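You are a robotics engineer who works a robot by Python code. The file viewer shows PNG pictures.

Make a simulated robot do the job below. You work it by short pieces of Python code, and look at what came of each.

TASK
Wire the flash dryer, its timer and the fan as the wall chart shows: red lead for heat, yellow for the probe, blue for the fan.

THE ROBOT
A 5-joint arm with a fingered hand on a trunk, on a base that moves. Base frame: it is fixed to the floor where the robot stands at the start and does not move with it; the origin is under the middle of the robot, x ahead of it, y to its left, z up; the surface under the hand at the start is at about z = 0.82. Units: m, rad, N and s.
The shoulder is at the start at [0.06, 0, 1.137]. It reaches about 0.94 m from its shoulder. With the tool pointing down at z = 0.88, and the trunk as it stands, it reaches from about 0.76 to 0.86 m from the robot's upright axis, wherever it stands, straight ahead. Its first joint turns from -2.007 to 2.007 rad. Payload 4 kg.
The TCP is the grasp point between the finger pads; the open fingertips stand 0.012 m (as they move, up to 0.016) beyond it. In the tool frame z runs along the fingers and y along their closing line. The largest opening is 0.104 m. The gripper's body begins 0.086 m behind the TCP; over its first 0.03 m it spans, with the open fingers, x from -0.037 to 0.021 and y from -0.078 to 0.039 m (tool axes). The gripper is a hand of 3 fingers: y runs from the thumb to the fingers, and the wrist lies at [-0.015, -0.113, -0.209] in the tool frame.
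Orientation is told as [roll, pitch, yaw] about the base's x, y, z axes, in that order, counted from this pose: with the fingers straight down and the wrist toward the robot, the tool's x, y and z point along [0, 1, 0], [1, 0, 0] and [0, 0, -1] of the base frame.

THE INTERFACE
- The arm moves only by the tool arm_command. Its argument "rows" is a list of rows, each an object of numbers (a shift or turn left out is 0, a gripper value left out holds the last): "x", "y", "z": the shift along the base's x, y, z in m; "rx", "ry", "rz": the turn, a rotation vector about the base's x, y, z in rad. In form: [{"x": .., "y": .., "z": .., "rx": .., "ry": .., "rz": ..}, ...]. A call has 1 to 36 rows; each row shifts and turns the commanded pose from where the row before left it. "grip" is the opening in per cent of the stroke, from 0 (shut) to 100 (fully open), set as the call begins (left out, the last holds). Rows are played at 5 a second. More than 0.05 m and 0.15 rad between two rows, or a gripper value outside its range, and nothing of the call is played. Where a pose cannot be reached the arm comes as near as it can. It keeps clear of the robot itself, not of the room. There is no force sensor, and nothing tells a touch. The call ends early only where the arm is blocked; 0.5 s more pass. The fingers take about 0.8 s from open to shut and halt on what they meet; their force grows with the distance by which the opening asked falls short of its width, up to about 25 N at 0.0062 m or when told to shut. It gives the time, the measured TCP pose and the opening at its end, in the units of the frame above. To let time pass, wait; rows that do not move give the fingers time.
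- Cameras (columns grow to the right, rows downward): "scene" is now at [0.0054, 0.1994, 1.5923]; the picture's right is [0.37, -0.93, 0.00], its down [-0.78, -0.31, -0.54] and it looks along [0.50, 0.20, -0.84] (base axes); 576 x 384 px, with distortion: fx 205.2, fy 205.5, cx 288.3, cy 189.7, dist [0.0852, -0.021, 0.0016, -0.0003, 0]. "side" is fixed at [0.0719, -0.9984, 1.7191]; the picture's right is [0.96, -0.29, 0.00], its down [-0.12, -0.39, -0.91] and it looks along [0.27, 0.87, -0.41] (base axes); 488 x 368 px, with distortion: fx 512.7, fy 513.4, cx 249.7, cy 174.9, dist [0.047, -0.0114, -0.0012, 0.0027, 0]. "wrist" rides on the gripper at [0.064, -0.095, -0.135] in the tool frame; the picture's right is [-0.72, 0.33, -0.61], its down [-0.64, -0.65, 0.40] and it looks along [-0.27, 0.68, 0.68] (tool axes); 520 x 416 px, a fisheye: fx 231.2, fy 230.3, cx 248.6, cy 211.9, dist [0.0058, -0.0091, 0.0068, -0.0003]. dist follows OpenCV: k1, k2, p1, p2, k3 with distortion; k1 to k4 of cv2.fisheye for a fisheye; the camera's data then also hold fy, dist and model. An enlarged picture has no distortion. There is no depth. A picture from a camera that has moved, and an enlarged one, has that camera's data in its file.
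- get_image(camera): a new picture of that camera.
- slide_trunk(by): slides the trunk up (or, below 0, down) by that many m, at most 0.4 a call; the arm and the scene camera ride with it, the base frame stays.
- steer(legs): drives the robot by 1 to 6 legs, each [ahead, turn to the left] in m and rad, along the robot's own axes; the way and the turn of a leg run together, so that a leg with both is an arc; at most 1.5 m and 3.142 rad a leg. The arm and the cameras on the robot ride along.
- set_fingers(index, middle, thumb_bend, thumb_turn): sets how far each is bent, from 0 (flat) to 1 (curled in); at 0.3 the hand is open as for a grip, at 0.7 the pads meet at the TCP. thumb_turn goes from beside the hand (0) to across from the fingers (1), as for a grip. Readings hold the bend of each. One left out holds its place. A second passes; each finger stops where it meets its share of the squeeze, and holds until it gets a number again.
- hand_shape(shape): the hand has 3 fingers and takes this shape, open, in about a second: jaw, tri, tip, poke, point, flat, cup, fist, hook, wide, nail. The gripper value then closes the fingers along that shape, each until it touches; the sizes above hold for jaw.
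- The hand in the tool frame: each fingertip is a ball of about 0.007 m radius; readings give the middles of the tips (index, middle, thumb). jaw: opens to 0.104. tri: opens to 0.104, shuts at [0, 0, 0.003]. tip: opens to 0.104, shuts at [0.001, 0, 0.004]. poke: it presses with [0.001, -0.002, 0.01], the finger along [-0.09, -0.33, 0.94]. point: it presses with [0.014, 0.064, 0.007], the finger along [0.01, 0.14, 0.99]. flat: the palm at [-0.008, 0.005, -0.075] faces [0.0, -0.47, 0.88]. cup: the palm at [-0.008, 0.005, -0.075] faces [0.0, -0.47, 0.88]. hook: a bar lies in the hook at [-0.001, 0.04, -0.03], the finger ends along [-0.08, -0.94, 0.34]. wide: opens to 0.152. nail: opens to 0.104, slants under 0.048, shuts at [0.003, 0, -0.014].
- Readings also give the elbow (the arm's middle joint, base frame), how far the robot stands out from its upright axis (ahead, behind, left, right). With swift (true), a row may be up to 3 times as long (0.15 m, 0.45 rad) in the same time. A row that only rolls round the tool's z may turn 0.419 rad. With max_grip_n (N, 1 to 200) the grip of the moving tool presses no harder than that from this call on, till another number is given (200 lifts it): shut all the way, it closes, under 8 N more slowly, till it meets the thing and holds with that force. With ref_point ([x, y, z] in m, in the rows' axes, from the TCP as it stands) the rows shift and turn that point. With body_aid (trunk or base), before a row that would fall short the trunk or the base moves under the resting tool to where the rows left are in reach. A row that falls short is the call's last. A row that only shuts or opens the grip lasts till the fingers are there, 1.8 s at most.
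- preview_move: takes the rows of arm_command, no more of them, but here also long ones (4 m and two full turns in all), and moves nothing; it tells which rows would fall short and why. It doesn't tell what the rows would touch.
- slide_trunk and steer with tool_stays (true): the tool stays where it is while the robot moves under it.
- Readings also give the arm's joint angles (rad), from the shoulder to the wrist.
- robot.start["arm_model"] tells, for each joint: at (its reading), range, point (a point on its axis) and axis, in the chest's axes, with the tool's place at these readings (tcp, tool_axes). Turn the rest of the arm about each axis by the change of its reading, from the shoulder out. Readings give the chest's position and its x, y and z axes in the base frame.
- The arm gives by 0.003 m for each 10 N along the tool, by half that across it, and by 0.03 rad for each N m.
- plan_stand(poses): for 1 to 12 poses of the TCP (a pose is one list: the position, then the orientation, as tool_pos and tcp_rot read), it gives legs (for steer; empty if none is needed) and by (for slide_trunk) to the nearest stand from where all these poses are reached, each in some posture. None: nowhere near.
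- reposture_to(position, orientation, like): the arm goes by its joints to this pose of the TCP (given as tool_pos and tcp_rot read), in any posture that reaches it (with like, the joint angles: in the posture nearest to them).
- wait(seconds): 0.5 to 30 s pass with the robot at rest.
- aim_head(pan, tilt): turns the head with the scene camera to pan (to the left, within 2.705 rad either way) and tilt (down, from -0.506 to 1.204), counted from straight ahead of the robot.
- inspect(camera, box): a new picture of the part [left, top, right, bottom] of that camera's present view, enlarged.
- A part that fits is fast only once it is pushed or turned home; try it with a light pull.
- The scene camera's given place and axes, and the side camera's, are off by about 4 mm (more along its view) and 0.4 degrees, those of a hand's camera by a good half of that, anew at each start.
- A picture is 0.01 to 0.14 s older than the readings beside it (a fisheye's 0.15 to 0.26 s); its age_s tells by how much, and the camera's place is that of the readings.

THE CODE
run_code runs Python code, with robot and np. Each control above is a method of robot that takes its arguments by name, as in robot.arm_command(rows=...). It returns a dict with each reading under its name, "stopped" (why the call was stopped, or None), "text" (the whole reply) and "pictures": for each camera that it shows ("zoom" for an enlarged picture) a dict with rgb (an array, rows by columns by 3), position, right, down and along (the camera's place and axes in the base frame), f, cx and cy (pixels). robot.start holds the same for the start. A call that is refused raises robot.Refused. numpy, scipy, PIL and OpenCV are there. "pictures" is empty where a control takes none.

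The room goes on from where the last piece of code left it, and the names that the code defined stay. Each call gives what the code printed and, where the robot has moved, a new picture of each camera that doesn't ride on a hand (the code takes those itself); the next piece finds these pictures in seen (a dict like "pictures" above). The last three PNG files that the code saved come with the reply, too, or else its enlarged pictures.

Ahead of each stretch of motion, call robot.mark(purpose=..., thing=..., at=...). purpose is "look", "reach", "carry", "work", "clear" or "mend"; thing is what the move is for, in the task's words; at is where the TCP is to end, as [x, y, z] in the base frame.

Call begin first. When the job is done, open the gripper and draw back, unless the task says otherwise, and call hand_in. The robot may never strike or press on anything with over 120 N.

Request:
begin()

```text
The code runs in /workdir/runs/start0.
time_s: 0.0
tool_pos: [0.508, 0.0086, 1.1874]
tcp_rot: [-0.007, 0.001, -0.006]
gripper_width: 0.1034
shape: jaw
bend: [0.3, 0.3, 0.3, 0.97]
fingertips: [[0.0057, 0.0582, 0.0023], [-0.0112, 0.059, 0.0044], [-0.0003, -0.059, 0.002]]
joint angles: [0.014, -0.147, 0.0, 2.053, 0.0, 0.59, -0.01]
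elbow: [0.0476, -0.0011, 1.4778]
trunk travel left (down, up): [-0.65, 0.34]
robot x, y, heading: [0.0029, -0.0003, 0.0]
stands out: [0.584, 0.286, 0.326, 0.326]
chest position: [-0.0006, -0.0001, 1.1369]
chest axes: [[1.0, 0.0, 0.0], [0.0, 1.0, -0.0001], [0.0, 0.0001, 1.0]]
head pan, tilt: [0.384, 0.998]
at 0 s; pictures: scene, side
```

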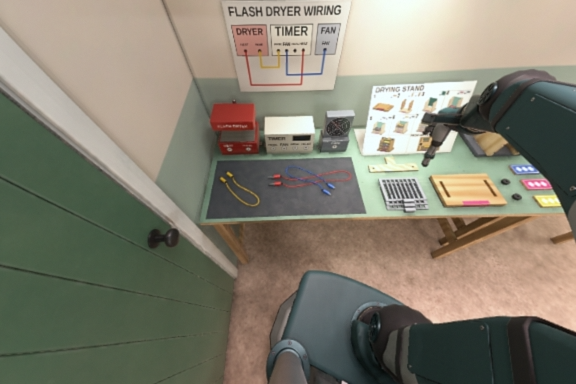

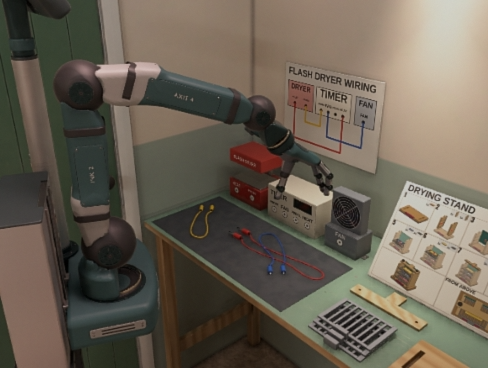

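```python
import json
print(robot.start.keys())
print(json.dumps(robot.start['arm_model'],default=str))
from PIL import Image
def save(p,name):
    Image.fromarray(p['rgb']).save(name)
r=robot.inspect(camera='scene',box=[215,0,360,100]); save(r['pictures']['zoom'],'chart.png'); print({k:v for k,v in r['pictures']['zoom'].items() if k!='rgb'}, r['pictures']['zoom']['rgb'].shape)
r=robot.inspect(camera='scene',box=[200,95,370,165]); save(r['pictures']['zoom'],'units.png')
r=robot.inspect(camera='scene',box=[200,150,370,225]); save(r['pictures']['zoom'],'leads.png')
```

```text
dict_keys(['stopped', 'text', 'time_s', 'tool_pos', 'tcp_rot', 'gripper_width', 'shape', 'bend', 'fingertips', 'joint angles', 'elbow', 'trunk travel left (down, up)', 'robot x, y, heading', 'stands out', 'chest position', 'chest axes', 'head pan, tilt', 'pictures', 'arm_model'])
{"at": [0.01344, -0.14713, 0.0, 2.05286, 0.0, 0.5901, -0.01117], "range": [[-1.95477, 1.95477], [-0.31416, 2.70526], [0.0, 0.0], [0.03491, 2.56563], [0.0, 0.0], [-2.00713, 2.00713], [-3.00197, 3.00197]], "point": [[0.06, -0.0001, -0.0999], [0.06, -0.0001, 0.0001], [0.0451, 0.0001, 0.1008], [0.0472, 0.0001, 0.3412], [0.1667, -0.0016, 0.3392], [0.3944, -0.0046, 0.26], [0.4365, -0.0052, 0.2041]], "axis": [[0.0, 0.0001, -1.0], [0.0135, 0.9999, 0.0001], [0.0, 0.0, 0.0], [0.0135, 0.9999, 0.0001], [0.0, 0.0, 0.0], [0.0135, 0.9999, 0.0001], [0.6018, -0.0081, -0.7986]], "slides": [false, false, false, false, false, false, false], "tcp": [0.5079, 0.0086, 0.0507], "tool_axes": [[0.0046, 1.0, -0.0066], [1.0, -0.0046, 0.0], [0.0, -0.0066, -1.0]]}
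{'position': array([0.0054, 0.1994, 1.5923]), 'right': array([ 3.746e-01, -9.272e-01,  1.000e-04]), 'down': array([-0.7791, -0.3148, -0.5421]), 'along': array([ 0.5027,  0.203 , -0.8403]), 'f': 833.8, 'cx': 290.9, 'cy': 736.9, 'age_s': 0.12} (384, 576, 3)
at 0 s; pictures: chart.png, units.png, leads.png
```

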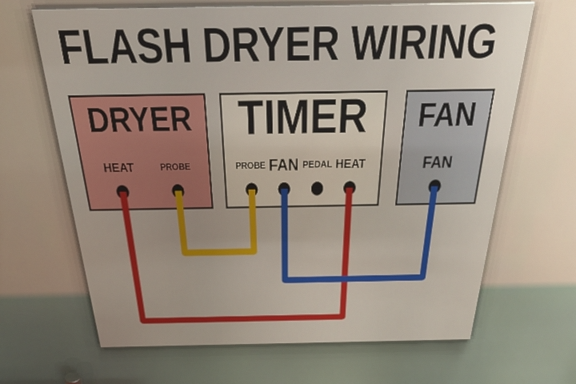

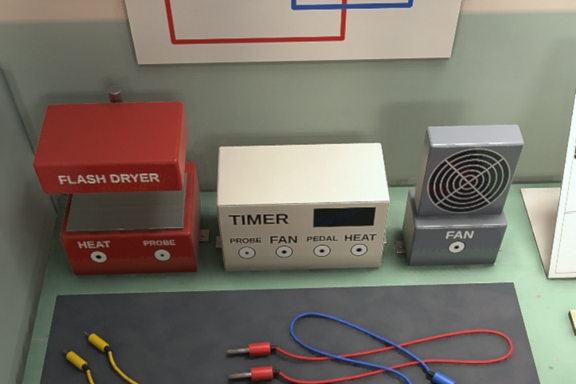

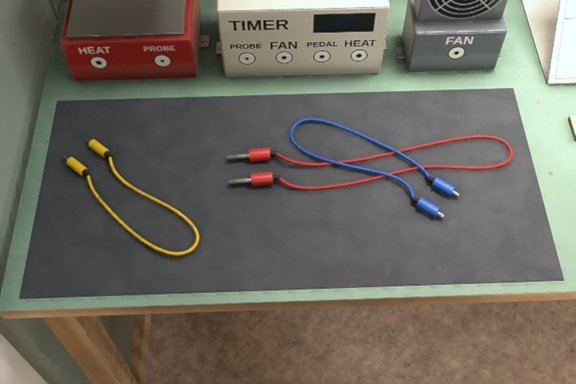

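```python
P={}
def snap(cam,box,name):
    r=robot.inspect(camera=cam,box=box); p=r['pictures']['zoom']; P[name]=p; save(p,name+'.png'); 
    print(name,{k:(np.round(v,4).tolist() if isinstance(v,np.ndarray) else v) for k,v in p.items() if k!='rgb'},p['rgb'].shape); return p
snap('side',[220,140,380,260],'s_units')
snap('side',[180,190,340,300],'s_leads')
r=robot.get_image(camera='wrist'); p=r['pictures']['wrist']; P['w0']=p; save(p,'w0.png'); print({k:v for k,v in p.items() if k!='rgb'})
print({k:v for k,v in robot.start['pictures']['scene'].items() if k!='rgb'})
```

```text
s_units {'position': [0.0719, -0.9984, 1.7191], 'right': [0.9557, -0.2942, 0.0], 'down': [-0.1199, -0.3895, -0.9132], 'along': [0.2687, 0.8728, -0.4075], 'f': 1570.0, 'cx': 90.8, 'cy': 109.4, 'age_s': 0.095} (372, 488, 3)
s_leads {'position': [0.0719, -0.9984, 1.7191], 'right': [0.9557, -0.2942, 0.0], 'down': [-0.1199, -0.3895, -0.9132], 'along': [0.2687, 0.8728, -0.4075], 'f': 1566.7, 'cx': 212.8, 'cy': -27.5, 'age_s': 0.095} (372, 488, 3)
{'position': array([0.414 , 0.0742, 1.3225]), 'right': array([ 0.322 , -0.7168,  0.6185]), 'down': array([-0.6564, -0.6397, -0.3998]), 'along': array([ 0.6822, -0.2772, -0.6765]), 'f': 231.2, 'cx': 248.6, 'cy': 211.9, 'fy': 230.3, 'dist': array([ 0.0058, -0.0091,  0.0068, -0.0003]), 'model': 'fisheye', 'age_s': 0.222}
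{'position': array([0.0054, 0.1994, 1.5923]), 'right': array([ 3.746e-01, -9.272e-01,  1.000e-04]), 'down': array([-0.7791, -0.3148, -0.5421]), 'along': array([ 0.5027,  0.203 , -0.8403]), 'f': 205.2, 'cx': 288.3, 'cy': 189.7, 'fy': 205.5, 'dist': array([ 0.0852, -0.021 ,  0.0016, -0.0003,  0.    ]), 'model': 'radial', 'age_s': 0.12}
at 0 s; pictures: s_units.png, s_leads.png, w0.png
```

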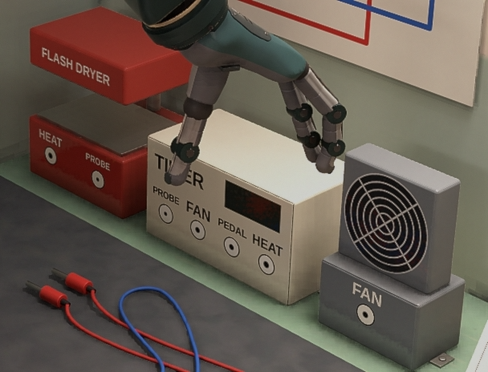

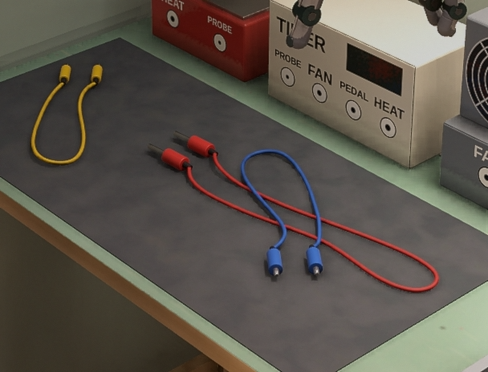

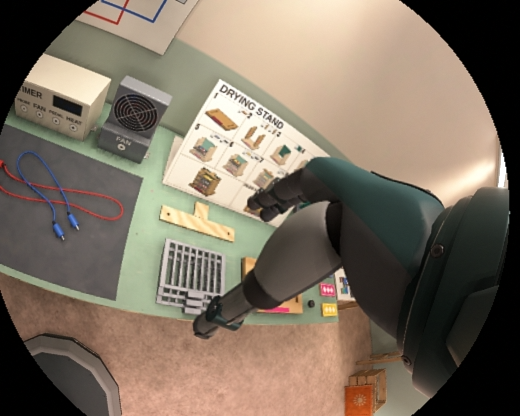

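```python
snap('scene',[205,115,301,179],'c_u1')
snap('scene',[265,110,361,174],'c_u2')
snap('side',[225,175,306,236],'s_u1')
```

```text
c_u1 {'position': [0.0054, 0.1994, 1.5923], 'right': [0.3746, -0.9272, 0.0001], 'down': [-0.7791, -0.3148, -0.5421], 'along': [0.5027, 0.203, -0.8403], 'f': 1244.9, 'cx': 498.6, 'cy': 448.4, 'age_s': 0.12} (384, 576, 3)
c_u2 {'position': [0.0054, 0.1994, 1.5923], 'right': [0.3746, -0.9272, 0.0001], 'down': [-0.7791, -0.3148, -0.5421], 'along': [0.5027, 0.203, -0.8403], 'f': 1240.9, 'cx': 140.5, 'cy': 476.9, 'age_s': 0.12} (384, 576, 3)
s_u1 {'position': [0.0719, -0.9984, 1.7191], 'right': [0.9557, -0.2942, 0.0], 'down': [-0.1199, -0.3895, -0.9132], 'along': [0.2687, 0.8728, -0.4075], 'f': 3093.0, 'cx': 148.8, 'cy': 1.9, 'age_s': 0.095} (372, 488, 3)
at 0 s; pictures: c_u1.png, c_u2.png, s_u1.png
```

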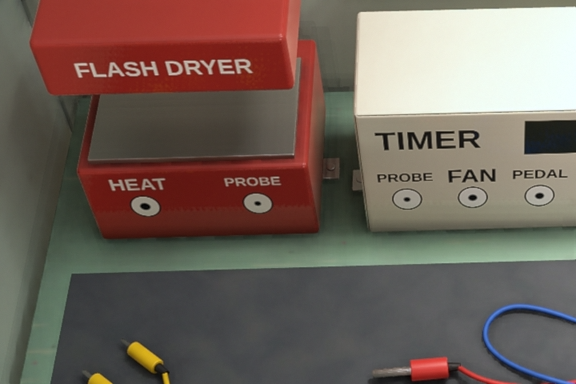

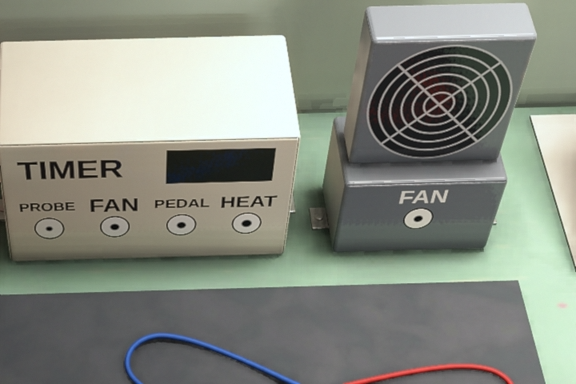

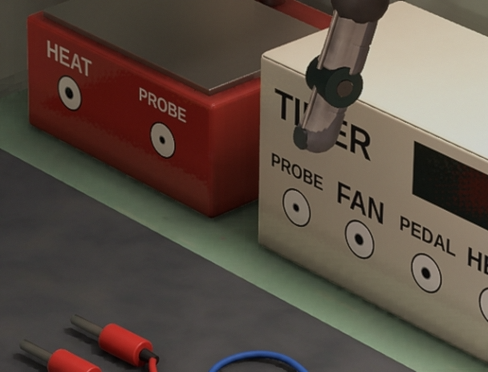

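```python
snap('side',[280,200,361,261],'s_u2')
snap('side',[222,222,303,283],'s_l1')
snap('side',[170,190,251,251],'s_l2')
```

```text
s_u2 {'position': [0.0719, -0.9984, 1.7191], 'right': [0.9557, -0.2942, 0.0], 'down': [-0.1199, -0.3895, -0.9132], 'along': [0.2687, 0.8728, -0.4075], 'f': 3102.7, 'cx': -182.9, 'cy': -149.5, 'age_s': 0.095} (372, 488, 3)
s_l1 {'position': [0.0719, -0.9984, 1.7191], 'right': [0.9557, -0.2942, 0.0], 'down': [-0.1199, -0.3895, -0.9132], 'along': [0.2687, 0.8728, -0.4075], 'f': 3093.0, 'cx': 166.9, 'cy': -280.9, 'age_s': 0.095} (372, 488, 3)
s_l2 {'position': [0.0719, -0.9984, 1.7191], 'right': [0.9557, -0.2942, 0.0], 'down': [-0.1199, -0.3895, -0.9132], 'along': [0.2687, 0.8728, -0.4075], 'f': 3086.6, 'cx': 479.9, 'cy': -87.8, 'age_s': 0.095} (372, 488, 3)
at 0 s; pictures: s_u2.png, s_l1.png, s_l2.png
```

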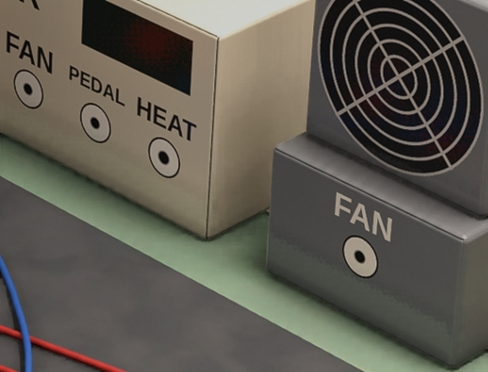

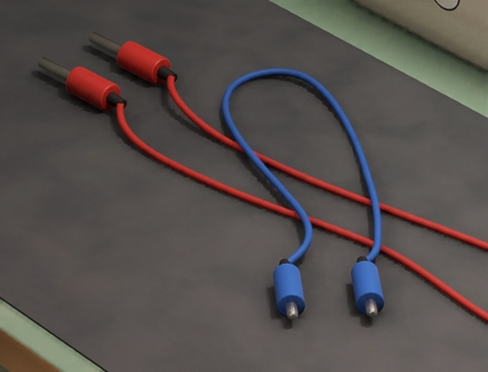

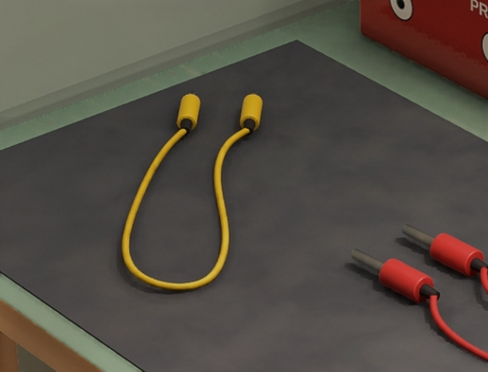

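```python
snap('scene',[205,155,301,219],'c_l1')
snap('scene',[262,150,358,214],'c_l2')
snap('wrist',[0,80,170,250],'w_z0')
```

```text
c_l1 {'position': [0.0054, 0.1994, 1.5923], 'right': [0.3746, -0.9272, 0.0001], 'down': [-0.7791, -0.3148, -0.5421], 'along': [0.5027, 0.203, -0.8403], 'f': 1235.8, 'cx': 497.0, 'cy': 208.1, 'age_s': 0.12} (384, 576, 3)
c_l2 {'position': [0.0054, 0.1994, 1.5923], 'right': [0.3746, -0.9272, 0.0001], 'down': [-0.7791, -0.3148, -0.5421], 'along': [0.5027, 0.203, -0.8403], 'f': 1237.4, 'cx': 158.8, 'cy': 238.1, 'age_s': 0.12} (384, 576, 3)
w_z0 {'position': [0.414, 0.0742, 1.3225], 'right': [0.322, -0.7168, 0.6185], 'down': [-0.6564, -0.6397, -0.3998], 'along': [0.6822, -0.2772, -0.6765], 'f': 213.9, 'cx': 458.6, 'cy': 458.6, 'age_s': 0.222} (520, 520, 3)
at 0 s; pictures: c_l1.png, c_l2.png, w_z0.png
```

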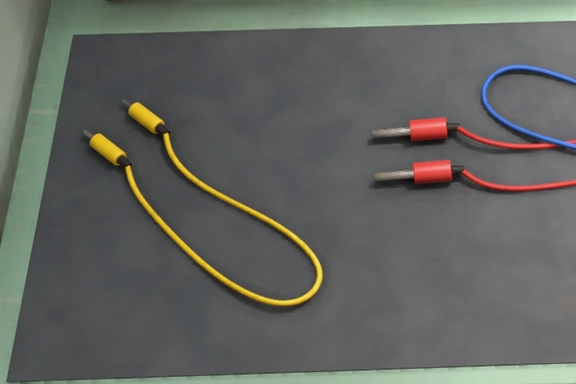

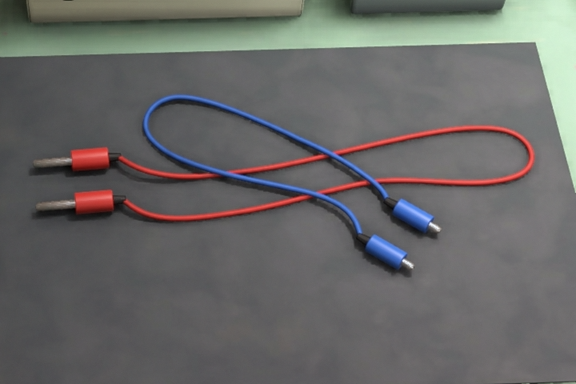

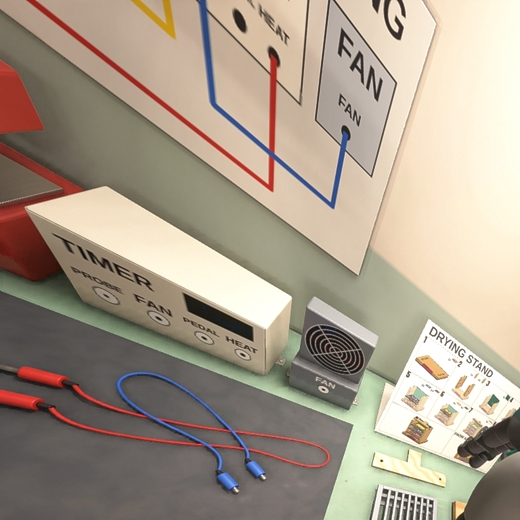

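```python
import cv2
from scipy.spatial.transform import Rotation as Rot
from scipy.optimize import least_squares
np.set_printoptions(precision=4,suppress=True,linewidth=150)
def ray(p,uv):
    if isinstance(p,str): p=P[p]
    u,v=uv
    if 'dist' in p and p.get('dist') is not None:
        K=np.array([[p['f'],0,p['cx']],[0,p['fy'],p['cy']],[0,0,1.]])
        pt=np.array([[[u,v]]],float)
        if p['model']=='fisheye': x,y=cv2.fisheye.undistortPoints(pt,K,np.array(p['dist']))[0,0]
        else: x,y=cv2.undistortPoints(pt,K,np.array(p['dist']))[0,0]
    else:
        x=(u-p['cx'])/p['f']; y=(v-p['cy'])/p['f']
    d=np.array(p['along'])+x*np.array(p['right'])+y*np.array(p['down'])
    return np.array(p['position']),d/np.linalg.norm(d)
def proj(p,X):
    if isinstance(p,str): p=P[p]
    d=np.array(X)-p['position']; c=np.array([d@p['right'],d@p['down'],d@p['along']])
    if 'dist' in p and p.get('dist') is not None:
        K=np.array([[p['f'],0,p['cx']],[0,p['fy'],p['cy']],[0,0,1.]])
        if p['model']=='fisheye': return cv2.fisheye.projectPoints(c.reshape(1,1,3),np.zeros(3),np.zeros(3),K,np.array(p['dist']))[0][0,0]
        return cv2.projectPoints(c.reshape(1,1,3),np.zeros(3),np.zeros(3),K,np.array(p['dist']))[0][0,0]
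    return np.array([p['cx']+p['f']*c[0]/c[2],p['cy']+p['f']*c[1]/c[2]])
def tri(*obs):
    A=np.zeros((3,3));b=np.zeros(3);R=[]
    for n,uv in obs:
        o,d=ray(n,uv);M=np.eye(3)-np.outer(d,d);A+=M;b+=M@o;R.append((o,M))
    X=np.linalg.solve(A,b)
    return X,[round(float(np.linalg.norm(M@(X-o))),4) for o,M in R]
def onz(p,uv,z):
    o,d=ray(p,uv);return o+d*(z-o[2])/d[2]
def blob(n,uv,r=6):
    g=P[n]['rgb'].astype(float).mean(2);u,v=int(round(uv[0])),int(round(uv[1]))
    w=g[v-r:v+r+1,u-r:u+r+1]; m=np.clip((w.max()+w.min())/2+10-w,0,None)
    yy,xx=np.mgrid[-r:r+1,-r:r+1]; m[xx**2+yy**2>r*r]=0
    return (u+(m*xx).sum()/m.sum(),v+(m*yy).sum()/m.sum())
S0={'dH':(('c_u1',(146,206)),('s_u1',(69,93))),'dP':(('c_u1',(258,203)),('s_u1',(162,140))),
'tP':(('c_u1',(407,199)),('s_u1',(296,207))),'tF':(('c_u1',(472,197)),('s_u1',(359,239))),'tPed':(('c_u1',(539,196)),('s_u1',(426,273))),
'tH':(('c_u2',(246,223)),('s_u2',(164,157))),'fF':(('c_u2',(417,218)),('s_u2',(360,257)))}
SO={}
for k,ob in S0.items():
    ob=[(n,blob(n,uv)) for n,uv in ob]; SO[k]=ob
    print(k,np.round([o[1] for o in ob],1).tolist(),*tri(*ob))
print('red1 tip',*tri(('c_l1',(372,134)),('s_l1',(90,37))))
print('red2 tip',*tri(('c_l1',(375,176)),('s_l1',(40,62))))
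print('red1 body',*tri(('c_l1',(428,129)),('s_l1',(143,62))))
print('red2 body',*tri(('c_l1',(433,172)),('s_l1',(92,88))))
print('blue1 body',*tri(('c_l2',(413,216)),('s_l1',(367,287))))
print('blue2 body',*tri(('c_l2',(386,253)),('s_l1',(289,289))))
print('blue1 tip',*tri(('c_l2',(438,230)),('s_l1',(373,312))))
print('blue2 tip',*tri(('c_l2',(411,267)),('s_l1',(293,314))))
print('y1 body',*tri(('c_l1',(146,117)),('s_l2',(251,110))))
print('y2 body',*tri(('c_l1',(107,148)),('s_l2',(189,110))))
print('mat corner',*tri(('c_l1',(73,35)),('s_l2',(297,40))))
print('timer TL',*tri(('c_u1',(355,116)),('s_u1',(261,56))))
print('timer TR',*tri(('c_u2',(300,139)),('s_u2',(218,38))))
print('timer BR',*tri(('c_u2',(283,256)),('s_u2',(207,239))))
print('timer BL',*tri(('c_u1',(370,232)),('s_u1',(259,243))))
print('dryer BR',*tri(('c_u1',(318,233)),('s_u1',(212,216))))
print('hood BR',*tri(('c_u1',(292,89)),('s_units',(124,104))))
print('hood BL',*tri(('c_u1',(47,94)),('s_units',(31,62))))
print('hood TR',*tri(('c_u1',(287,33)),('s_units',(124,64))))
```

```text
dH [[144.8, 206.1], [68.8, 92.8]] [0.5501 0.7252 0.8588] [0.0018, 0.0018]
dP [[257.3, 203.0], [161.8, 139.6]] [0.5869 0.6433 0.859 ] [0.0016, 0.0016]
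tP [[406.6, 199.0], [295.6, 207.2]] [0.6361 0.5342 0.8589] [0.0015, 0.0015]
tF [[472.3, 197.2], [358.5, 239.0]] [0.6578 0.486  0.8589] [0.0014, 0.0014]
tPed [[539.0, 195.4], [425.4, 272.8]] [0.6799 0.4369 0.8588] [0.0013, 0.0013]
tH [[246.1, 222.9], [163.3, 157.3]] [0.7018 0.3887 0.8586] [0.0013, 0.0013]
fF [[417.7, 218.3], [359.5, 256.7]] [0.7595 0.2612 0.8583] [0.0011, 0.0011]
red1 tip [0.4876 0.4977 0.8274] [0.0018, 0.0018]
red2 tip [0.453  0.4791 0.8273] [0.002, 0.002]
red1 body [0.5078 0.4596 0.8284] [0.0015, 0.0015]
red2 body [0.4722 0.4399 0.8288] [0.0015, 0.0015]
blue1 body [0.5515 0.216  0.8267] [0.0008, 0.0008]
blue2 body [0.5131 0.2255 0.8267] [0.0004, 0.0004]
blue1 tip [0.5469 0.1955 0.8262] [0.0007, 0.0007]
blue2 tip [0.5083 0.2053 0.8263] [0.0006, 0.0006]
y1 body [0.4371 0.6663 0.8279] [0.0015, 0.0015]
y2 body [0.4007 0.679  0.8272] [0.0016, 0.0016]
mat corner [0.4922 0.7701 0.8192] [0.0017, 0.0017]
timer TL [0.6233 0.5645 0.9464] [0.0014, 0.0014]
timer TR [0.7156 0.3572 0.9465] [0.0008, 0.0008]
timer BR [0.716  0.3578 0.8199] [0.0001, 0.0001]
timer BL [0.6239 0.5645 0.8207] [0.0011, 0.0011]
dryer BR [0.6064 0.6037 0.8217] [0.0008, 0.0008]
hood BR [0.6067 0.6043 0.9731] [0.0009, 0.0009]
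hood BL [0.538  0.7692 0.9701] [0.0009, 0.0009]
hood TR [0.6042 0.5985 1.0264] [0.0007, 0.0007]
at 0 s; pictures: none, as the robot has not moved
```

```python
snap('side',[265,120,346,200],'s_hand')
snap('wrist',[170,150,340,350],'w_hand')
snap('scene',[400,90,496,174],'c_hand')
ang=np.radians(24.29); N=np.array([np.cos(ang),np.sin(ang),0]); V=np.array([-np.sin(ang),np.cos(ang),0]); Z=np.array([0,0,1.])
B=np.array([N,V,Z])
P['c0']=robot.start['pictures']['scene']; P['s0']=robot.start['pictures']['side']
for nm,uv,z in [('bench FL',(199,221),.82),('bench front',(400,216),.82),('bench front R',(560,212),.82),('wall floor',(237,277),0),('wall floor2',(226,380),0),('leg',(245,263),0),('chest',(305,272),1.0),('chest',(345,275),1.0),('base',(299,290),.3),('base',(268,345),.3)]:
    X=onz('c0',uv,z); print(nm,X,B@X)
for nm,n,uv in [('y1 tip','c_l1',(123,100)),('y1 rear','c_l1',(165,130)),('y2 tip','c_l1',(84,131)),('y2 rear','c_l1',(126,163))]:
    print(nm,B@onz(n,uv,.8275))
```

```text
s_hand {'position': [0.0719, -0.9984, 1.7191], 'right': [0.9557, -0.2942, 0.0], 'down': [-0.1199, -0.3895, -0.9132], 'along': [0.2687, 0.8728, -0.4075], 'f': 2390.2, 'cx': -15.6, 'cy': 255.3, 'age_s': 0.095} (372, 488, 3)
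w_hand {'position': [0.414, 0.0742, 1.3225], 'right': [0.322, -0.7168, 0.6185], 'down': [-0.6564, -0.6397, -0.3998], 'along': [0.6822, -0.2772, -0.6765], 'f': 510.2, 'cx': 240.9, 'cy': 148.3, 'age_s': 0.222} (520, 520, 3)
c_hand {'position': [0.0054, 0.1994, 1.5923], 'right': [0.3746, -0.9272, 0.0001], 'down': [-0.7791, -0.3148, -0.5421], 'along': [0.5027, 0.203, -0.8403], 'f': 969.9, 'cx': -430.6, 'cy': 455.3, 'age_s': 0.12} (384, 576, 3)
bench FL [0.1949 0.6626 0.82  ] [0.4502 0.5237 0.82  ]
bench front [ 0.52   -0.0808  0.82  ] [ 0.4407 -0.2876  0.82  ]
bench front R [ 0.7708 -0.6345  0.82  ] [ 0.4416 -0.8954  0.82  ]
wall floor [0.1351 0.6463 0.    ] [0.389  0.5336 0.    ]
wall floor2 [-0.3392  0.4343  0.    ] [-0.1306  0.5354  0.    ]
leg [0.239 0.64  0.   ] [0.4811 0.485  0.    ]
chest [0.132  0.2019 1.    ] [0.2034 0.1297 1.    ]
chest [0.166 0.101 1.   ] [0.1928 0.0238 1.    ]
base [0.181  0.2053 0.3   ] [0.2494 0.1127 0.3   ]
base [-0.0966  0.2652  0.3   ] [0.0211 0.2815 0.3   ]
y1 tip [0.692  0.4474 0.8275]
y1 rear [0.6615 0.4116 0.8275]
y2 tip [0.663  0.4736 0.8275]
y2 rear [0.6316 0.4377 0.8275]
at 0 s; pictures: s_hand.png, w_hand.png, c_hand.png
```

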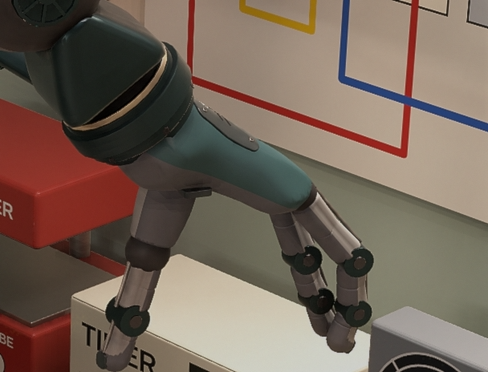

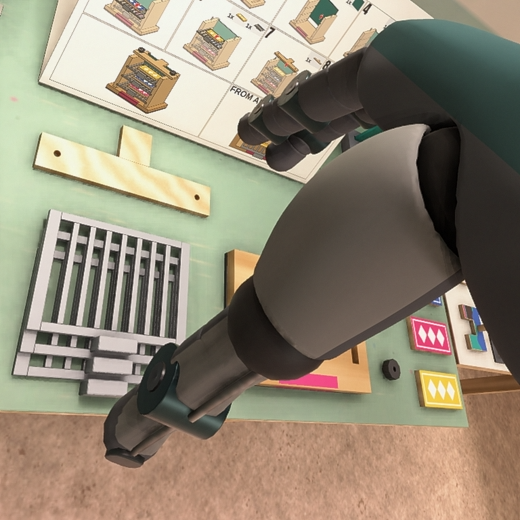

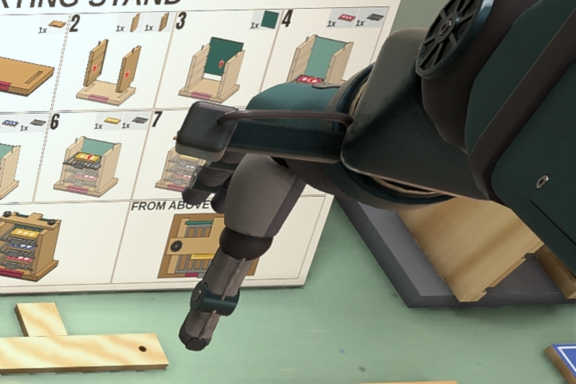

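```python
snap('scene',[130,190,330,384],'c_floor')
snap('side',[90,100,250,368],'s_left')
snap('wrist',[0,300,140,416],'w_base')
```

```text
c_floor {'position': [0.0054, 0.1994, 1.5923], 'right': [0.3746, -0.9272, 0.0001], 'down': [-0.7791, -0.3148, -0.5421], 'along': [0.5027, 0.203, -0.8403], 'f': 430.9, 'cx': 403.9, 'cy': -0.3, 'age_s': 0.12} (384, 576, 3)
s_left {'position': [0.0719, -0.9984, 1.7191], 'right': [0.9557, -0.2942, 0.0], 'down': [-0.1199, -0.3895, -0.9132], 'along': [0.2687, 0.8728, -0.4075], 'f': 716.2, 'cx': 355.1, 'cy': 104.2, 'age_s': 0.095} (372, 488, 3)
w_base {'position': [0.414, 0.0742, 1.3225], 'right': [0.322, -0.7168, 0.6185], 'down': [-0.6564, -0.6397, -0.3998], 'along': [0.6822, -0.2772, -0.6765], 'f': 304.5, 'cx': 652.8, 'cy': -133.1, 'age_s': 0.222} (520, 520, 3)
at 0 s; pictures: c_floor.png, s_left.png, w_base.png
```

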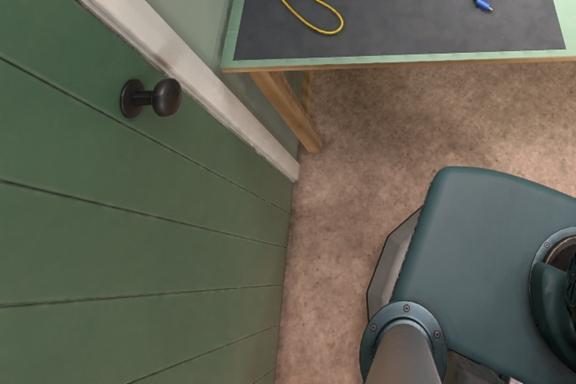

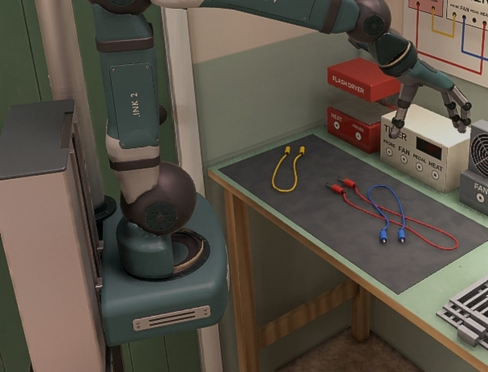

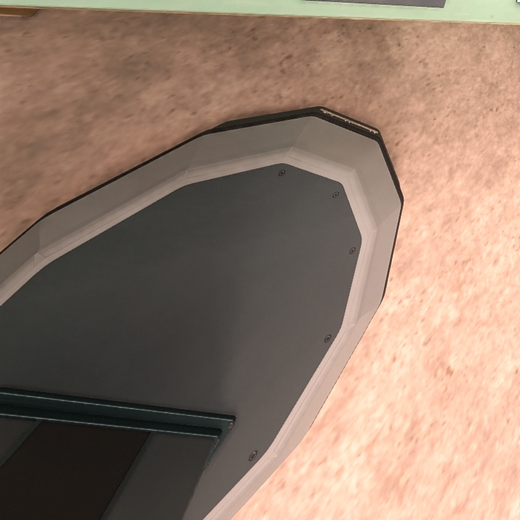

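```python
for z in (0.15,0.3):
    print('base z',z,[onz('c_floor',uv,z)[:2].round(3).tolist() for uv in [(423,206),(388,236),(367,292),(369,320)]],
      [onz('w_base',uv,z)[:2].round(3).tolist() for uv in [(48,213),(210,130),(322,107),(380,131),(403,200),(386,300),(312,425)]])
for z in (0.97,1.0,1.03):
    print('chest',z,[onz('c_floor',uv,z)[:2].round(3).tolist() for uv in [(443,168),(490,169),(575,197),(395,295),(405,350)]],[onz('s_left',uv,z)[:2].round(3).tolist() for uv in [(226,280),(105,312),(200,195),(160,300)]])
for uv in [(291,212),(283,285),(276,380),(296,183),(299,160),(315,153)]:
    print('door floor',B@onz('c_floor',uv,0))
def onv(p,uv,v):
    o,d=ray(p,uv);return o+d*(v-o@V)/(d@V)
k=onv('c_floor',(130,98),0.535);print('knob rose',B@k)
o,d=ray('c_floor',(181,97)); t=(k@N-o@N)/(d@N);print('knob tip',B@(o+t*d))
print('knob tri',[B@x if i==0 else x for i,x in enumerate(tri(('c_floor',(166,98)),('s_left',(158,114))))])
print('frame',B@onz('c_floor',(296,183),0), 'bench corner',B@tri(('c_floor',(222,68)),('s_left',(209,170)))[0])
# hand joints from the side picture (planes x=const in tool frame)
AM=robot.start['arm_model']
R0=np.array([[0,1,0],[1,0,0],[0,0,-1.]]).T
def Rof(rpy): return Rot.from_euler('xyz',rpy).as_matrix()@R0
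def rpy_of(R): return Rot.from_matrix(R@R0.T).as_euler('xyz')
T0=np.array(robot.start['tool_pos']);Rs=Rof(robot.start['tcp_rot']);print(Rs.T)
def ontool(p,uv,x,T,R):
    o,d=ray(p,uv);o=R.T@(o-T);d=R.T@d;return o+d*(x-o[0])/d[0]
for nm,uv,x in [('mMCP',(312,200),-.015),('mPIP',(357,262),-.018),('mDIP',(353,315),-.018),('mtip',(340,340),-.011),('iMCP',(285,212),.01),('iPIP',(305,260),0),('iDIP',(316,301),0),('itip',(325,325),.006),('tb',(165,200),0),('tM',(148,252),0),('tIP',(130,318),-.007),('ttip',(115,357),0)]:
    print(nm,ontool('s_hand',uv,x,T0,Rs))
```

```text
base z 0.15 [[0.197, 0.214], [0.084, 0.281], [-0.064, 0.282], [-0.118, 0.251]] [[0.064, 0.283], [0.198, 0.204], [0.283, 0.072], [0.283, -0.067], [0.197, -0.207], [0.064, -0.293], [-0.078, -0.287]]
base z 0.3 [[0.177, 0.213], [0.075, 0.273], [-0.057, 0.273], [-0.106, 0.245]] [[0.109, 0.256], [0.226, 0.187], [0.3, 0.072], [0.3, -0.049], [0.225, -0.171], [0.109, -0.246], [-0.015, -0.241]]
chest 0.97 [[0.143, 0.197], [0.166, 0.137], [0.174, 0.023], [-0.015, 0.203], [-0.058, 0.173]] [[0.151, -0.014], [-0.039, -0.038], [0.139, 0.272], [0.044, -0.034]]
chest 1.0 [[0.136, 0.197], [0.158, 0.14], [0.166, 0.031], [-0.014, 0.203], [-0.055, 0.174]] [[0.148, -0.053], [-0.035, -0.076], [0.136, 0.221], [0.045, -0.072]]
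chest 1.03 [[0.13, 0.197], [0.15, 0.143], [0.158, 0.04], [-0.013, 0.202], [-0.052, 0.175]] [[0.145, -0.093], [-0.03, -0.115], [0.133, 0.17], [0.046, -0.111]]
door floor [0.2861 0.5484 0.    ]
door floor [0.083  0.5524 0.    ]
door floor [-0.1394  0.5471  0.    ]
door floor [0.3762 0.5404 0.    ]
door floor [0.4523 0.5371 0.    ]
door floor [0.4741 0.4821 0.    ]
knob rose [0.3019 0.535  1.0405]
knob tip [0.3019 0.4694 1.0371]
knob tri [array([0.3098, 0.4989, 1.0189]), [0.0015, 0.0015]]
frame [0.3762 0.5404 0.    ] bench corner [0.443  0.521  0.8128]
[[ 0.006  1.    -0.007]
 [ 1.    -0.006 -0.001]
 [-0.001 -0.007 -1.   ]]
mMCP [-0.015   0.0385 -0.076 ]
mPIP [-0.018   0.0637 -0.0406]
mDIP [-0.018   0.0635 -0.0113]
mtip [-0.011   0.0606  0.0055]
iMCP [ 0.01    0.0357 -0.06  ]
iPIP [ 0.      0.0436 -0.0367]
iDIP [ 0.      0.0511 -0.0129]
itip [0.006  0.0598 0.0046]
tb [ 0.     -0.0333 -0.0787]
tM [ 0.     -0.0414 -0.0519]
tIP [-0.007  -0.0526 -0.0206]
ttip [ 0.     -0.0574  0.0035]
at 0 s; pictures: none, as the robot has not moved
```

```python
lib = r'''
import numpy as np
from scipy.spatial.transform import Rotation as Rot
from scipy.optimize import least_squares, brentq
from scipy.interpolate import PchipInterpolator
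def unit(a): a=np.array(a,float); return a/np.linalg.norm(a)
def Rz(a): return Rot.from_rotvec([0,0,a]).as_matrix()
def Ry(a): return Rot.from_rotvec([0,a,0]).as_matrix()
def Rax(ax,a): return Rot.from_rotvec(unit(ax)*a).as_matrix()
def wrap(a): return (a+np.pi)%(2*np.pi)-np.pi
_pt=np.array(AM['point']);_ax=np.array(AM['axis']);_at=np.array(AM['at'])
_Rt=np.array(AM['tool_axes']).T; _u,_s,_vt=np.linalg.svd(_Rt); _Rt=_u@_vt
_tcp=np.array(AM['tcp'])
A_T=_Rt.T@unit(_ax[6]); W_T=_Rt.T@(_pt[5]-_tcp)
L1=np.linalg.norm(_pt[3]-_pt[1]);L2=np.linalg.norm(_pt[5]-_pt[3])
_az0=-_at[0]; _b0=np.arccos(unit(_ax[6])[2])   # pitch of roll axis from straight up
RT0=Rax([0,0,1],-_at[6])@Ry(-_b0)@Rz(-_az0)@_Rt
def Rtool(az,beta,roll): return Rz(az)@Ry(beta)@Rz(roll)@RT0
def fk(q,chest,Rc):
    R=_Rt.copy();t=_tcp.copy()
    for i in (6,5,3,1,0):
        M=Rax(_ax[i],q[i]-_at[i]);R=M@R;t=_pt[i]+M@(t-_pt[i])
    return chest+Rc@t,Rc@R
class Stand:
    def __init__(s,xy,h,z=1.137): s.c=np.array([xy[0],xy[1],z]);s.h=h;s.sh=s.c+0.06*np.array([np.cos(h),np.sin(h),0])
def stand_of(r):
    a=r['chest axes'][0];return Stand(r['chest position'][:2],np.arctan2(a[1],a[0]),r['chest position'][2])
def pose_from(st,T,beta,roll):
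    d=T-st.sh;az=np.arctan2(d[1],d[0])
    for _ in range(30):
        R=Rtool(az,beta,roll);w=T+R@W_T-st.sh;az=np.arctan2(w[1],w[0])
    return Rtool(az,beta,roll)
def params(st,T,R):
    w=T+R@W_T-st.sh;az=np.arctan2(w[1],w[0]);a=Rz(-az)@R@A_T
    beta=np.arctan2(a[0],a[2])%(2*np.pi);M=Ry(-beta)@Rz(-az)@R@RT0.T
    return az,beta,np.arctan2(M[1,0]-M[0,1],M[0,0]+M[1,1]),a[1]
def joints(st,T,R):
    az,beta,roll,e=params(st,T,R);w=T+R@W_T-st.sh;d=np.linalg.norm(w)
    c=(d*d-L1*L1-L2*L2)/(2*L1*L2)
    if abs(c)>1: return None,None
    el=np.arccos(c);g=np.arctan2(np.hypot(w[0],w[1]),w[2]);u=g-np.arctan2(L2*np.sin(el),L1+L2*np.cos(el))
    u0=np.arctan2((Rz(-_az0)@(_pt[3]-_pt[1]))[0],(_pt[3]-_pt[1])[2]);f0=np.arctan2((Rz(-_az0)@(_pt[5]-_pt[3]))[0],(_pt[5]-_pt[3])[2])
    q2=_at[1]+u-u0;q4=_at[3]+el-(f0-u0);q6=_at[5]+(beta-_b0)-(u+el-f0)
    E=st.sh+L1*np.array([np.sin(u)*np.cos(az),np.sin(u)*np.sin(az),np.cos(u)])
    return np.array([wrap(st.h-az),q2,0,q4,0,q6,roll]),E
def grasp_R(pdir,phi,psi):
    p=unit(pdir);q=np.cross(Z,p);z=np.sin(phi)*p-np.cos(phi)*Z;y=-q;x=np.cross(y,z)
    return Rax(p,-psi)@np.array([x,y,z]).T
def hdir(deg): a=np.radians(deg);return np.cos(a)*N+np.sin(a)*V
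def bench(u,v,z): return u*N+v*V+z*Z
def solve_roll(st,Xw,dw,ct,dt,Rguess):
    # tool pose that puts the tool point ct at Xw and the tool direction dt along dw
    dw=unit(dw);g=Rguess@unit(dt);ax=np.cross(g,dw);s=np.linalg.norm(ax)
    Rb=(Rax(ax,np.arctan2(s,g@dw)) if s>1e-9 else np.eye(3))@Rguess
    def f(a): R=Rax(dw,a)@Rb;return params(st,Xw-R@ct,R)[3]
    aa=np.linspace(-1.2,1.2,49);ff=[f(a) for a in aa]
    sol=[brentq(f,aa[i],aa[i+1]) for i in range(48) if ff[i]*ff[i+1]<=0]
    a=min(sol,key=abs);R=Rax(dw,a)@Rb
    return Xw-R@ct,R
BOX={'dryer':((.80,.30,.82),(1,.48,.905)),'hood':((.797,.30,.968),(1,.485,1.03)),'timer':((.80,.03,.82),(1,.26,.947)),
 'fan':((.80,-.145,.82),(1,-.005,.905)),'fantop':((.815,-.135,.9),(.9,-.015,1.04)),'wall':((.36,.535,0),(2,1,3)),'door':((-2,.548,0),(2,1,3)),
 'knob':((.275,.465,.99),(.335,.55,1.07)),'table':((.44,-2,.7),(2,.535,.82)),'board':((.78,-.65,.82),(1,-.16,1.13))}
HS={'itip':((.002,.014,.004),.007),'iDIP':((.004,.02,-.014),.010),'iPIP':((.007,.027,-.037),.011),'iMCP':((.011,.028,-.062),.013),
 'mMCP':((-.015,.028,-.076),.013),'mPIP':((-.016,.03,-.03),.012),'ttip':((0,-.014,.003),.007),'tIP':((0,-.024,-.02),.011),'tM':((0,-.03,-.05),.014),
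 'tb':((0,-.033,-.079),.02),'palm':((-.008,0,-.095),.03),'palm2':((-.01,-.04,-.118),.035),'flange':((-.015,-.068,-.15),.046),'wrist':((-.015,-.113,-.209),.062),
 'cam':((.066,-.098,-.138),.022),'cam2':((.04,-.10,-.16),.018)}
def boxd(p,b):
    lo,hi=np.array(b[0]),np.array(b[1]);d=np.maximum(lo-p,p-hi)
    return np.linalg.norm(np.maximum(d,0))+min(d.max(),0)
def clear(st,T,R,n=4,skip=('itip','ttip')):
    pts=[(k,T+R@np.array(c),r) for k,(c,r) in HS.items() if k not in skip]
    q,E=joints(st,T,R)
    if E is not None:
        W=T+R@W_T;pts+=[('fore',E+(W-E)*t,.055) for t in np.linspace(0,.9,6)]
    out=sorted((round(float(boxd(B@p,b)-r),4),k,bn) for k,p,r in pts for bn,b in BOX.items())
    return out[:n]
'''
open('lib.py','w').write(lib); exec(lib)
st0=stand_of(robot.start)
print(A_T,W_T,L1,L2)
print(joints(st0,T0,Rs),robot.start['joint angles'],params(st0,T0,Rs))
print(fk(robot.start['joint angles'],st0.c,Rz(st0.h)))
print(grasp_R(N,0.5,-0.6).T@B.T)
S2=Stand(bench(-0.03,0.208,0),ang+np.radians(38))
def pick_pose(st,C,pdeg,phi,psi):
    # yaw of the hand that makes the pose reachable, nearest to the plug's own
    ct=np.array([0.001,0,0.005])
    def f(a): R=grasp_R(hdir(a),np.radians(phi),np.radians(psi));return params(st,C-R@ct,R)[3]
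    aa=np.linspace(pdeg-80,pdeg+80,65);ff=[f(a) for a in aa]
    a=min([brentq(f,aa[i],aa[i+1]) for i in range(64) if ff[i]*ff[i+1]<=0],key=lambda a:abs(a-pdeg))
    R=grasp_R(hdir(a),np.radians(phi),np.radians(psi));return C-R@ct,R,a
for nm,C in (('y1',bench(.673,.427,.828)),('y2',bench(.645,.454,.828))):
  for phi,psi in ((35,-8),(40,-8),(40,-12),(45,-8),(50,-8)):
    T,R,a=pick_pose(S2,C,49,phi,psi);print(nm,phi,psi,round(a,1),joints(S2,T,R)[0],clear(S2,T,R,3))
```

```text
[-0.0001  0.6018  0.7986] [-0.0151 -0.1134 -0.2092] 0.3413401382785213 0.35659973359496494
(array([ 0.0127, -0.1445,  0.    ,  2.0503,  0.    ,  0.5911, -0.0097]), array([0.0475, 0.0001, 1.478 ])) [0.014, -0.147, 0.0, 2.053, 0.0, 0.59, -0.01] (np.float64(-0.01270036111417017), np.float64(2.4967811618538374), np.float64(-0.009706093496414355), np.float64(-0.001624160019529215))
(array([0.5073, 0.0083, 1.1875]), array([[ 0.0061,  1.    , -0.0002],
       [ 1.    , -0.0061, -0.0059],
       [-0.0059, -0.0001, -1.    ]]))
[[ 0.8776 -0.2707  0.3957]
 [-0.     -0.8253 -0.5646]
 [ 0.4794  0.4955 -0.7243]]
y1 35 -8 59.9 [ 0.4524  0.9926  0.      1.599   0.     -0.2001  0.9846] [(0.0106, 'mPIP', 'table'), (0.0123, 'iDIP', 'table'), (0.0201, 'tIP', 'table')]
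y1 40 -8 56.9 [ 0.4532  0.9994  0.      1.6411  0.     -0.3087  1.0735] [(0.0076, 'mPIP', 'table'), (0.0115, 'iDIP', 'table'), (0.0187, 'tIP', 'table')]
y1 40 -12 54.0 [ 0.4535  0.9955  0.      1.622   0.     -0.2377  1.1452] [(0.0053, 'mPIP', 'table'), (0.01, 'iDIP', 'table'), (0.0201, 'tIP', 'table')]
y1 45 -8 54.5 [ 0.4535  1.0128  0.      1.6759  0.     -0.4193  1.1535] [(0.0044, 'mPIP', 'table'), (0.0106, 'iDIP', 'table'), (0.0171, 'tIP', 'table')]
y1 50 -8 52.6 [ 0.4534  1.0326  0.      1.7026  0.     -0.5306  1.2264] [(0.0012, 'mPIP', 'table'), (0.0096, 'iDIP', 'table'), (0.0155, 'tIP', 'table')]
y2 35 -8 62.7 [ 0.4035  0.9595  0.      1.6797  0.     -0.2476  0.9846] [(0.0106, 'mPIP', 'table'), (0.0123, 'iDIP', 'table'), (0.0201, 'tIP', 'table')]
y2 40 -8 59.7 [ 0.4043  0.9687  0.      1.7193  0.     -0.3562  1.0735] [(0.0076, 'mPIP', 'table'), (0.0115, 'iDIP', 'table'), (0.0187, 'tIP', 'table')]
y2 40 -12 56.8 [ 0.4046  0.9637  0.      1.7013  0.     -0.2851  1.1452] [(0.0053, 'mPIP', 'table'), (0.01, 'iDIP', 'table'), (0.0201, 'tIP', 'table')]
y2 45 -8 57.3 [ 0.4046  0.9844  0.      1.7519  0.     -0.467   1.1535] [(0.0044, 'mPIP', 'table'), (0.0106, 'iDIP', 'table'), (0.0171, 'tIP', 'table')]
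y2 50 -8 55.4 [ 0.4045  1.0066  0.      1.7767  0.     -0.5786  1.2264] [(0.0012, 'mPIP', 'table'), (0.0096, 'iDIP', 'table'), (0.0155, 'tIP', 'table')]
at 0 s; pictures: none, as the robot has not moved
```

```python
robot.mark(purpose='look',thing='floor behind the robot',at=list(map(float,T0)))
r=robot.aim_head(pan=2.6,tilt=0.95); print(r['text'])
```

```text
time_s: 2.5
tool_pos: [0.508, 0.0086, 1.1874]
tcp_rot: [-0.007, 0.001, -0.006]
gripper_width: 0.1034
shape: jaw
bend: [0.3, 0.3, 0.3, 0.97]
fingertips: [[0.0057, 0.0582, 0.0023], [-0.0112, 0.059, 0.0044], [-0.0003, -0.059, 0.002]]
joint angles: [0.014, -0.147, 0.0, 2.053, 0.0, 0.59, -0.01]
elbow: [0.0476, -0.0011, 1.4778]
trunk travel left (down, up): [-0.65, 0.34]
robot x, y, heading: [0.0029, -0.0003, 0.0]
stands out: [0.584, 0.286, 0.326, 0.326]
chest position: [-0.0006, -0.0001, 1.1369]
chest axes: [[1.0, 0.0, 0.0], [0.0, 1.0, -0.0001], [0.0, 0.0001, 1.0]]
head pan, tilt: [2.599, 0.949]
at 2 s; pictures: scene, side
```

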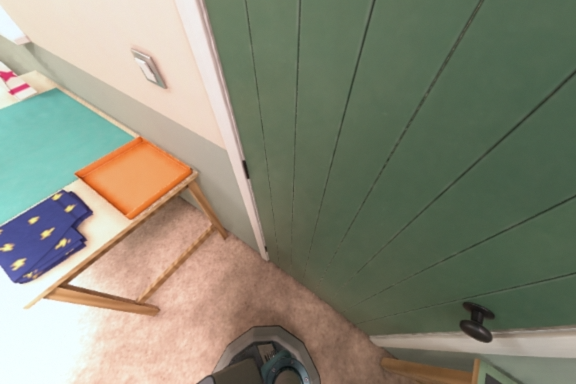

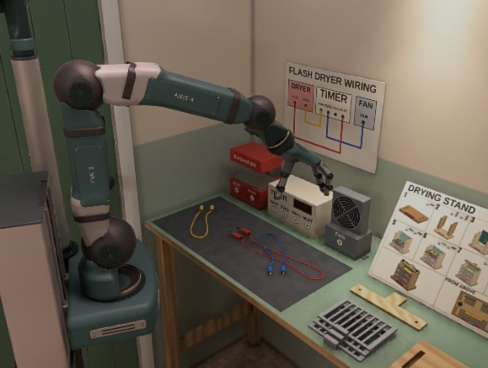

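```python
P['cb']=seen['scene']
for nm,uv in [('leg1 foot',(226,237)),('leg2 foot',(158,311)),('frame foot',(266,261)),('door/floor',(320,300)),('door/floor',(366,335))]:
    print(nm,B@onz('cb',uv,0))
for z in (0.7,0.75,0.82,0.9):
    print(z,B@onz('cb',(198,173),z),B@onz('cb',(25,307),z))
```

```text
leg1 foot [-0.824   0.5079  0.    ]
leg2 foot [-0.8226 -0.0924  0.    ]
frame foot [-0.4371  0.5409  0.    ]
door/floor [0.024  0.5501 0.    ]
door/floor [0.3441 0.5517 0.    ]
0.7 [-0.873   0.5782  0.7   ] [-0.876  -0.1916  0.7   ]
0.75 [-0.8256  0.5594  0.75  ] [-0.8285 -0.1674  0.75  ]
0.82 [-0.7594  0.5332  0.82  ] [-0.762  -0.1334  0.82  ]
0.9 [-0.6837  0.5033  0.9   ] [-0.6861 -0.0946  0.9   ]
at 2 s; pictures: none, as the robot has not moved
```

```python
lib2=r'''
class G: pass
g=G()
def upd(r):
    g.r=r;g.T=np.array(r['tool_pos']);g.R=Rof(r['tcp_rot']);g.st=stand_of(r);return r
def brief(r):
    print('t',r['time_s'],'stopped',r['stopped'],'| tcp(bench)',B@np.array(r['tool_pos']),'w',r['gripper_width'],'tips',r['fingertips'],'bend',r['bend'],'q',r['joint angles'],'chestz',r['chest position'][2])
def path(st,wps,step=0.03,rstep=0.10,start=None,nmin=2):
    # wps: list of (T,R); smooth, exactly reachable poses from the start through them
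    T0_,R0_=start if start is not None else (g.Tc,g.Rc)
    K=[np.r_[T,params(st,T,R)[1:3]] for T,R in [(T0_,R0_)]+list(wps)]
    K=np.array(K);s=[0]
    for a,b in zip(K[:-1],K[1:]):
        dR=Rot.from_matrix(pose_from(st,b[:3],b[3],b[4])@pose_from(st,a[:3],a[3],a[4]).T).magnitude()
        s.append(s[-1]+max(np.linalg.norm(b[:3]-a[:3])/step,max(dR,abs(b[4]-a[4]),abs(b[3]-a[3]))/rstep,1e-3))
    f=PchipInterpolator(s,K,axis=0);n=max(nmin,int(np.ceil(s[-1]*1.25)))
    while True:
        t=np.arange(1,n+1)/n;e=0.45*t+0.55*(0.5-0.5*np.cos(np.pi*t))
        out=[(k[:3],pose_from(st,k[:3],k[3],k[4])) for k in f(e*s[-1])]
        rows=rows_of(out,(T0_,R0_))
        if all(np.linalg.norm([r['x'],r['y'],r['z']])<.048 and np.linalg.norm([r['rx'],r['ry'],r['rz']])<.145 for r in rows): return out
        n+=1
def rows_of(ps,start):
    T,R=start;rows=[]
    for T2,R2 in ps:
        d=T2-T;w=Rot.from_matrix(R2@R.T).as_rotvec()
        rows.append(dict(x=float(d[0]),y=float(d[1]),z=float(d[2]),rx=float(w[0]),ry=float(w[1]),rz=float(w[2])));T,R=T2,R2
    return rows
LIM=np.array(AM['range'])
def check(st,ps):
    c=min(clear(st,T,R,1)[0] for T,R in ps);qs=[joints(st,T,R)[0] for T,R in ps]
    if any(q is None for q in qs): print('OUT OF REACH');return False
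    qs=np.array(qs);idx=[0,1,3,5,6];m=np.minimum(qs-LIM[:,0],LIM[:,1]-qs)[:,idx].min(0)
    print(len(ps),'rows; least clearance',c,'joint margins',m);return m.min()>0
def play(ps,**kw):
    for i in range(0,len(ps),36):
        part=ps[i:i+36];r=upd(robot.arm_command(rows=rows_of(part,(g.Tc,g.Rc)),**kw));g.Tc,g.Rc=part[-1]
        brief(r);print('  off the aim: pos',B@(g.T-g.Tc),'rot',B@Rot.from_matrix(g.R@g.Rc.T).as_rotvec())
        if r['stopped']: print(r['text']);break
    return r
def sync(): g.Tc,g.Rc=g.T.copy(),g.R.copy()
def fl(a): return [float(x) for x in a]
def grab(cam,name):
    p=robot.get_image(camera=cam)['pictures'][cam];P[name]=p;save(p,name+'.png');p['T'],p['R']=g.T.copy(),g.R.copy();return p
def zoom(cam,X,name,half=None,quiet=True):
    p=robot.get_image(camera=cam)['pictures'][cam];h,w=p['rgb'].shape[:2];u,v=proj(p,X)
    hw=half or w/12;hh=hw*(h/w if cam!='wrist' else 1)
    u=np.clip(u,hw,w-hw);v=np.clip(v,hh,h-hh)
    z=robot.inspect(camera=cam,box=[int(round(u-hw)),int(round(v-hh)),int(round(u+hw)),int(round(v+hh))])['pictures']['zoom']
    z['T'],z['R']=g.T.copy(),g.R.copy();P[name]=z;save(z,name+'.png');return z
'''
open('lib2.py','w').write(lib2); exec(lib2)
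upd(r); sync()
Ty,Ry_,a=pick_pose(S2,bench(.673,.427,.828),49,42,-9)
Th=Ty+bench(-.03,-.05,.12); _,b_,r_,_=params(S2,Ty,Ry_); Rh=pose_from(S2,Th,b_,r_)
M=Rz(g.st.h-S2.h); Th0=g.st.c+M@(Th-S2.c); Rh0=M@Rh
ps=path(g.st,[(Th0,Rh0)],step=.04,rstep=.12); print(B@Th0); check(g.st,ps)
print(robot.preview_move(rows=rows_of(ps,(g.Tc,g.Rc)))['text'])
```

```text
[ 0.4579 -0.517   0.9509]
17 rows; least clearance (0.127, 'mPIP', 'table') joint margins [1.4343 0.1819 0.4358 1.446  1.8783]
every row is in reach
fingertips at the last pose, as now bent (base frame): [[0.65, -0.338, 0.944], [0.638, -0.339, 0.932], [0.618, -0.226, 0.959]]
at 2 s; pictures: scene, side
```

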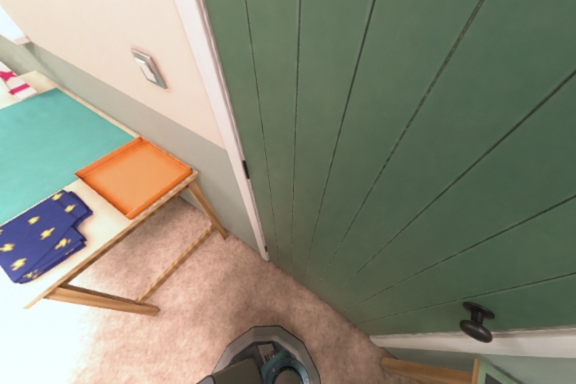

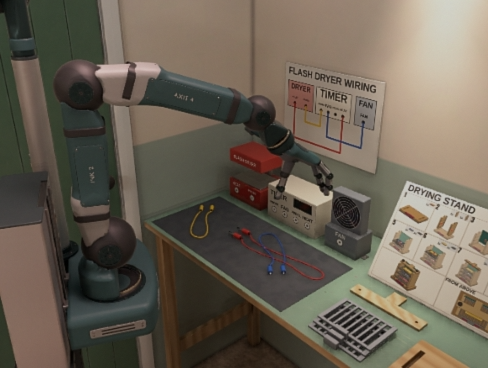

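```python
robot.mark(purpose='reach',thing='yellow lead, first plug',at=fl(Ty))
upd(robot.aim_head(pan=-0.70,tilt=0.75))
brief(upd(robot.hand_shape(shape='tip')))
play(ps,grip=28)
r=upd(robot.steer(legs=[[-0.206,0],[0,1.087]])); brief(r); print(B@g.st.c,np.degrees(g.st.h-ang),r['robot x, y, heading'],r['stands out'])
```

```text
t 6.6 stopped None | tcp(bench) [ 0.4665 -0.2012  1.1875] w 0.0979 tips [[-0.0002, 0.0578, 0.0021], [-0.0095, -0.0024, -0.0432], [-0.0003, -0.059, 0.002]] bend [0.31, 0.9, 0.3, 0.97] q [0.014, -0.147, 0.0, 2.053, 0.0, 0.59, -0.01] chestz 1.1369
t 10.5 stopped None | tcp(bench) [ 0.4586 -0.5176  0.9518] w 0.0272 tips [[-0.0008, 0.0219, 0.0042], [-0.0087, -0.0032, -0.047], [0.0008, -0.0219, 0.0043]] bend [0.58, 0.93, 0.59, 1.0] q [0.522, 0.646, 0.0, 1.901, 0.0, -0.227, 1.124] chestz 1.1369
  off the aim: pos [ 0.0007 -0.0005  0.0009] rot [-0.0005 -0.0019 -0.0018]
t 14.9 stopped None | tcp(bench) [0.4846 0.2452 0.9509] w 0.0272 tips [[-0.0008, 0.0219, 0.0042], [-0.0087, -0.0032, -0.047], [0.0008, -0.0219, 0.0043]] bend [0.58, 0.93, 0.59, 1.0] q [0.522, 0.646, 0.0, 1.901, 0.0, -0.229, 1.122] chestz 1.1364
[-0.1876  0.084   1.1364] 37.6226830451918 [-0.2056, 0.0004, 1.079] [0.648, 0.286, 0.326, 0.349]
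at 15 s; pictures: scene, side
```

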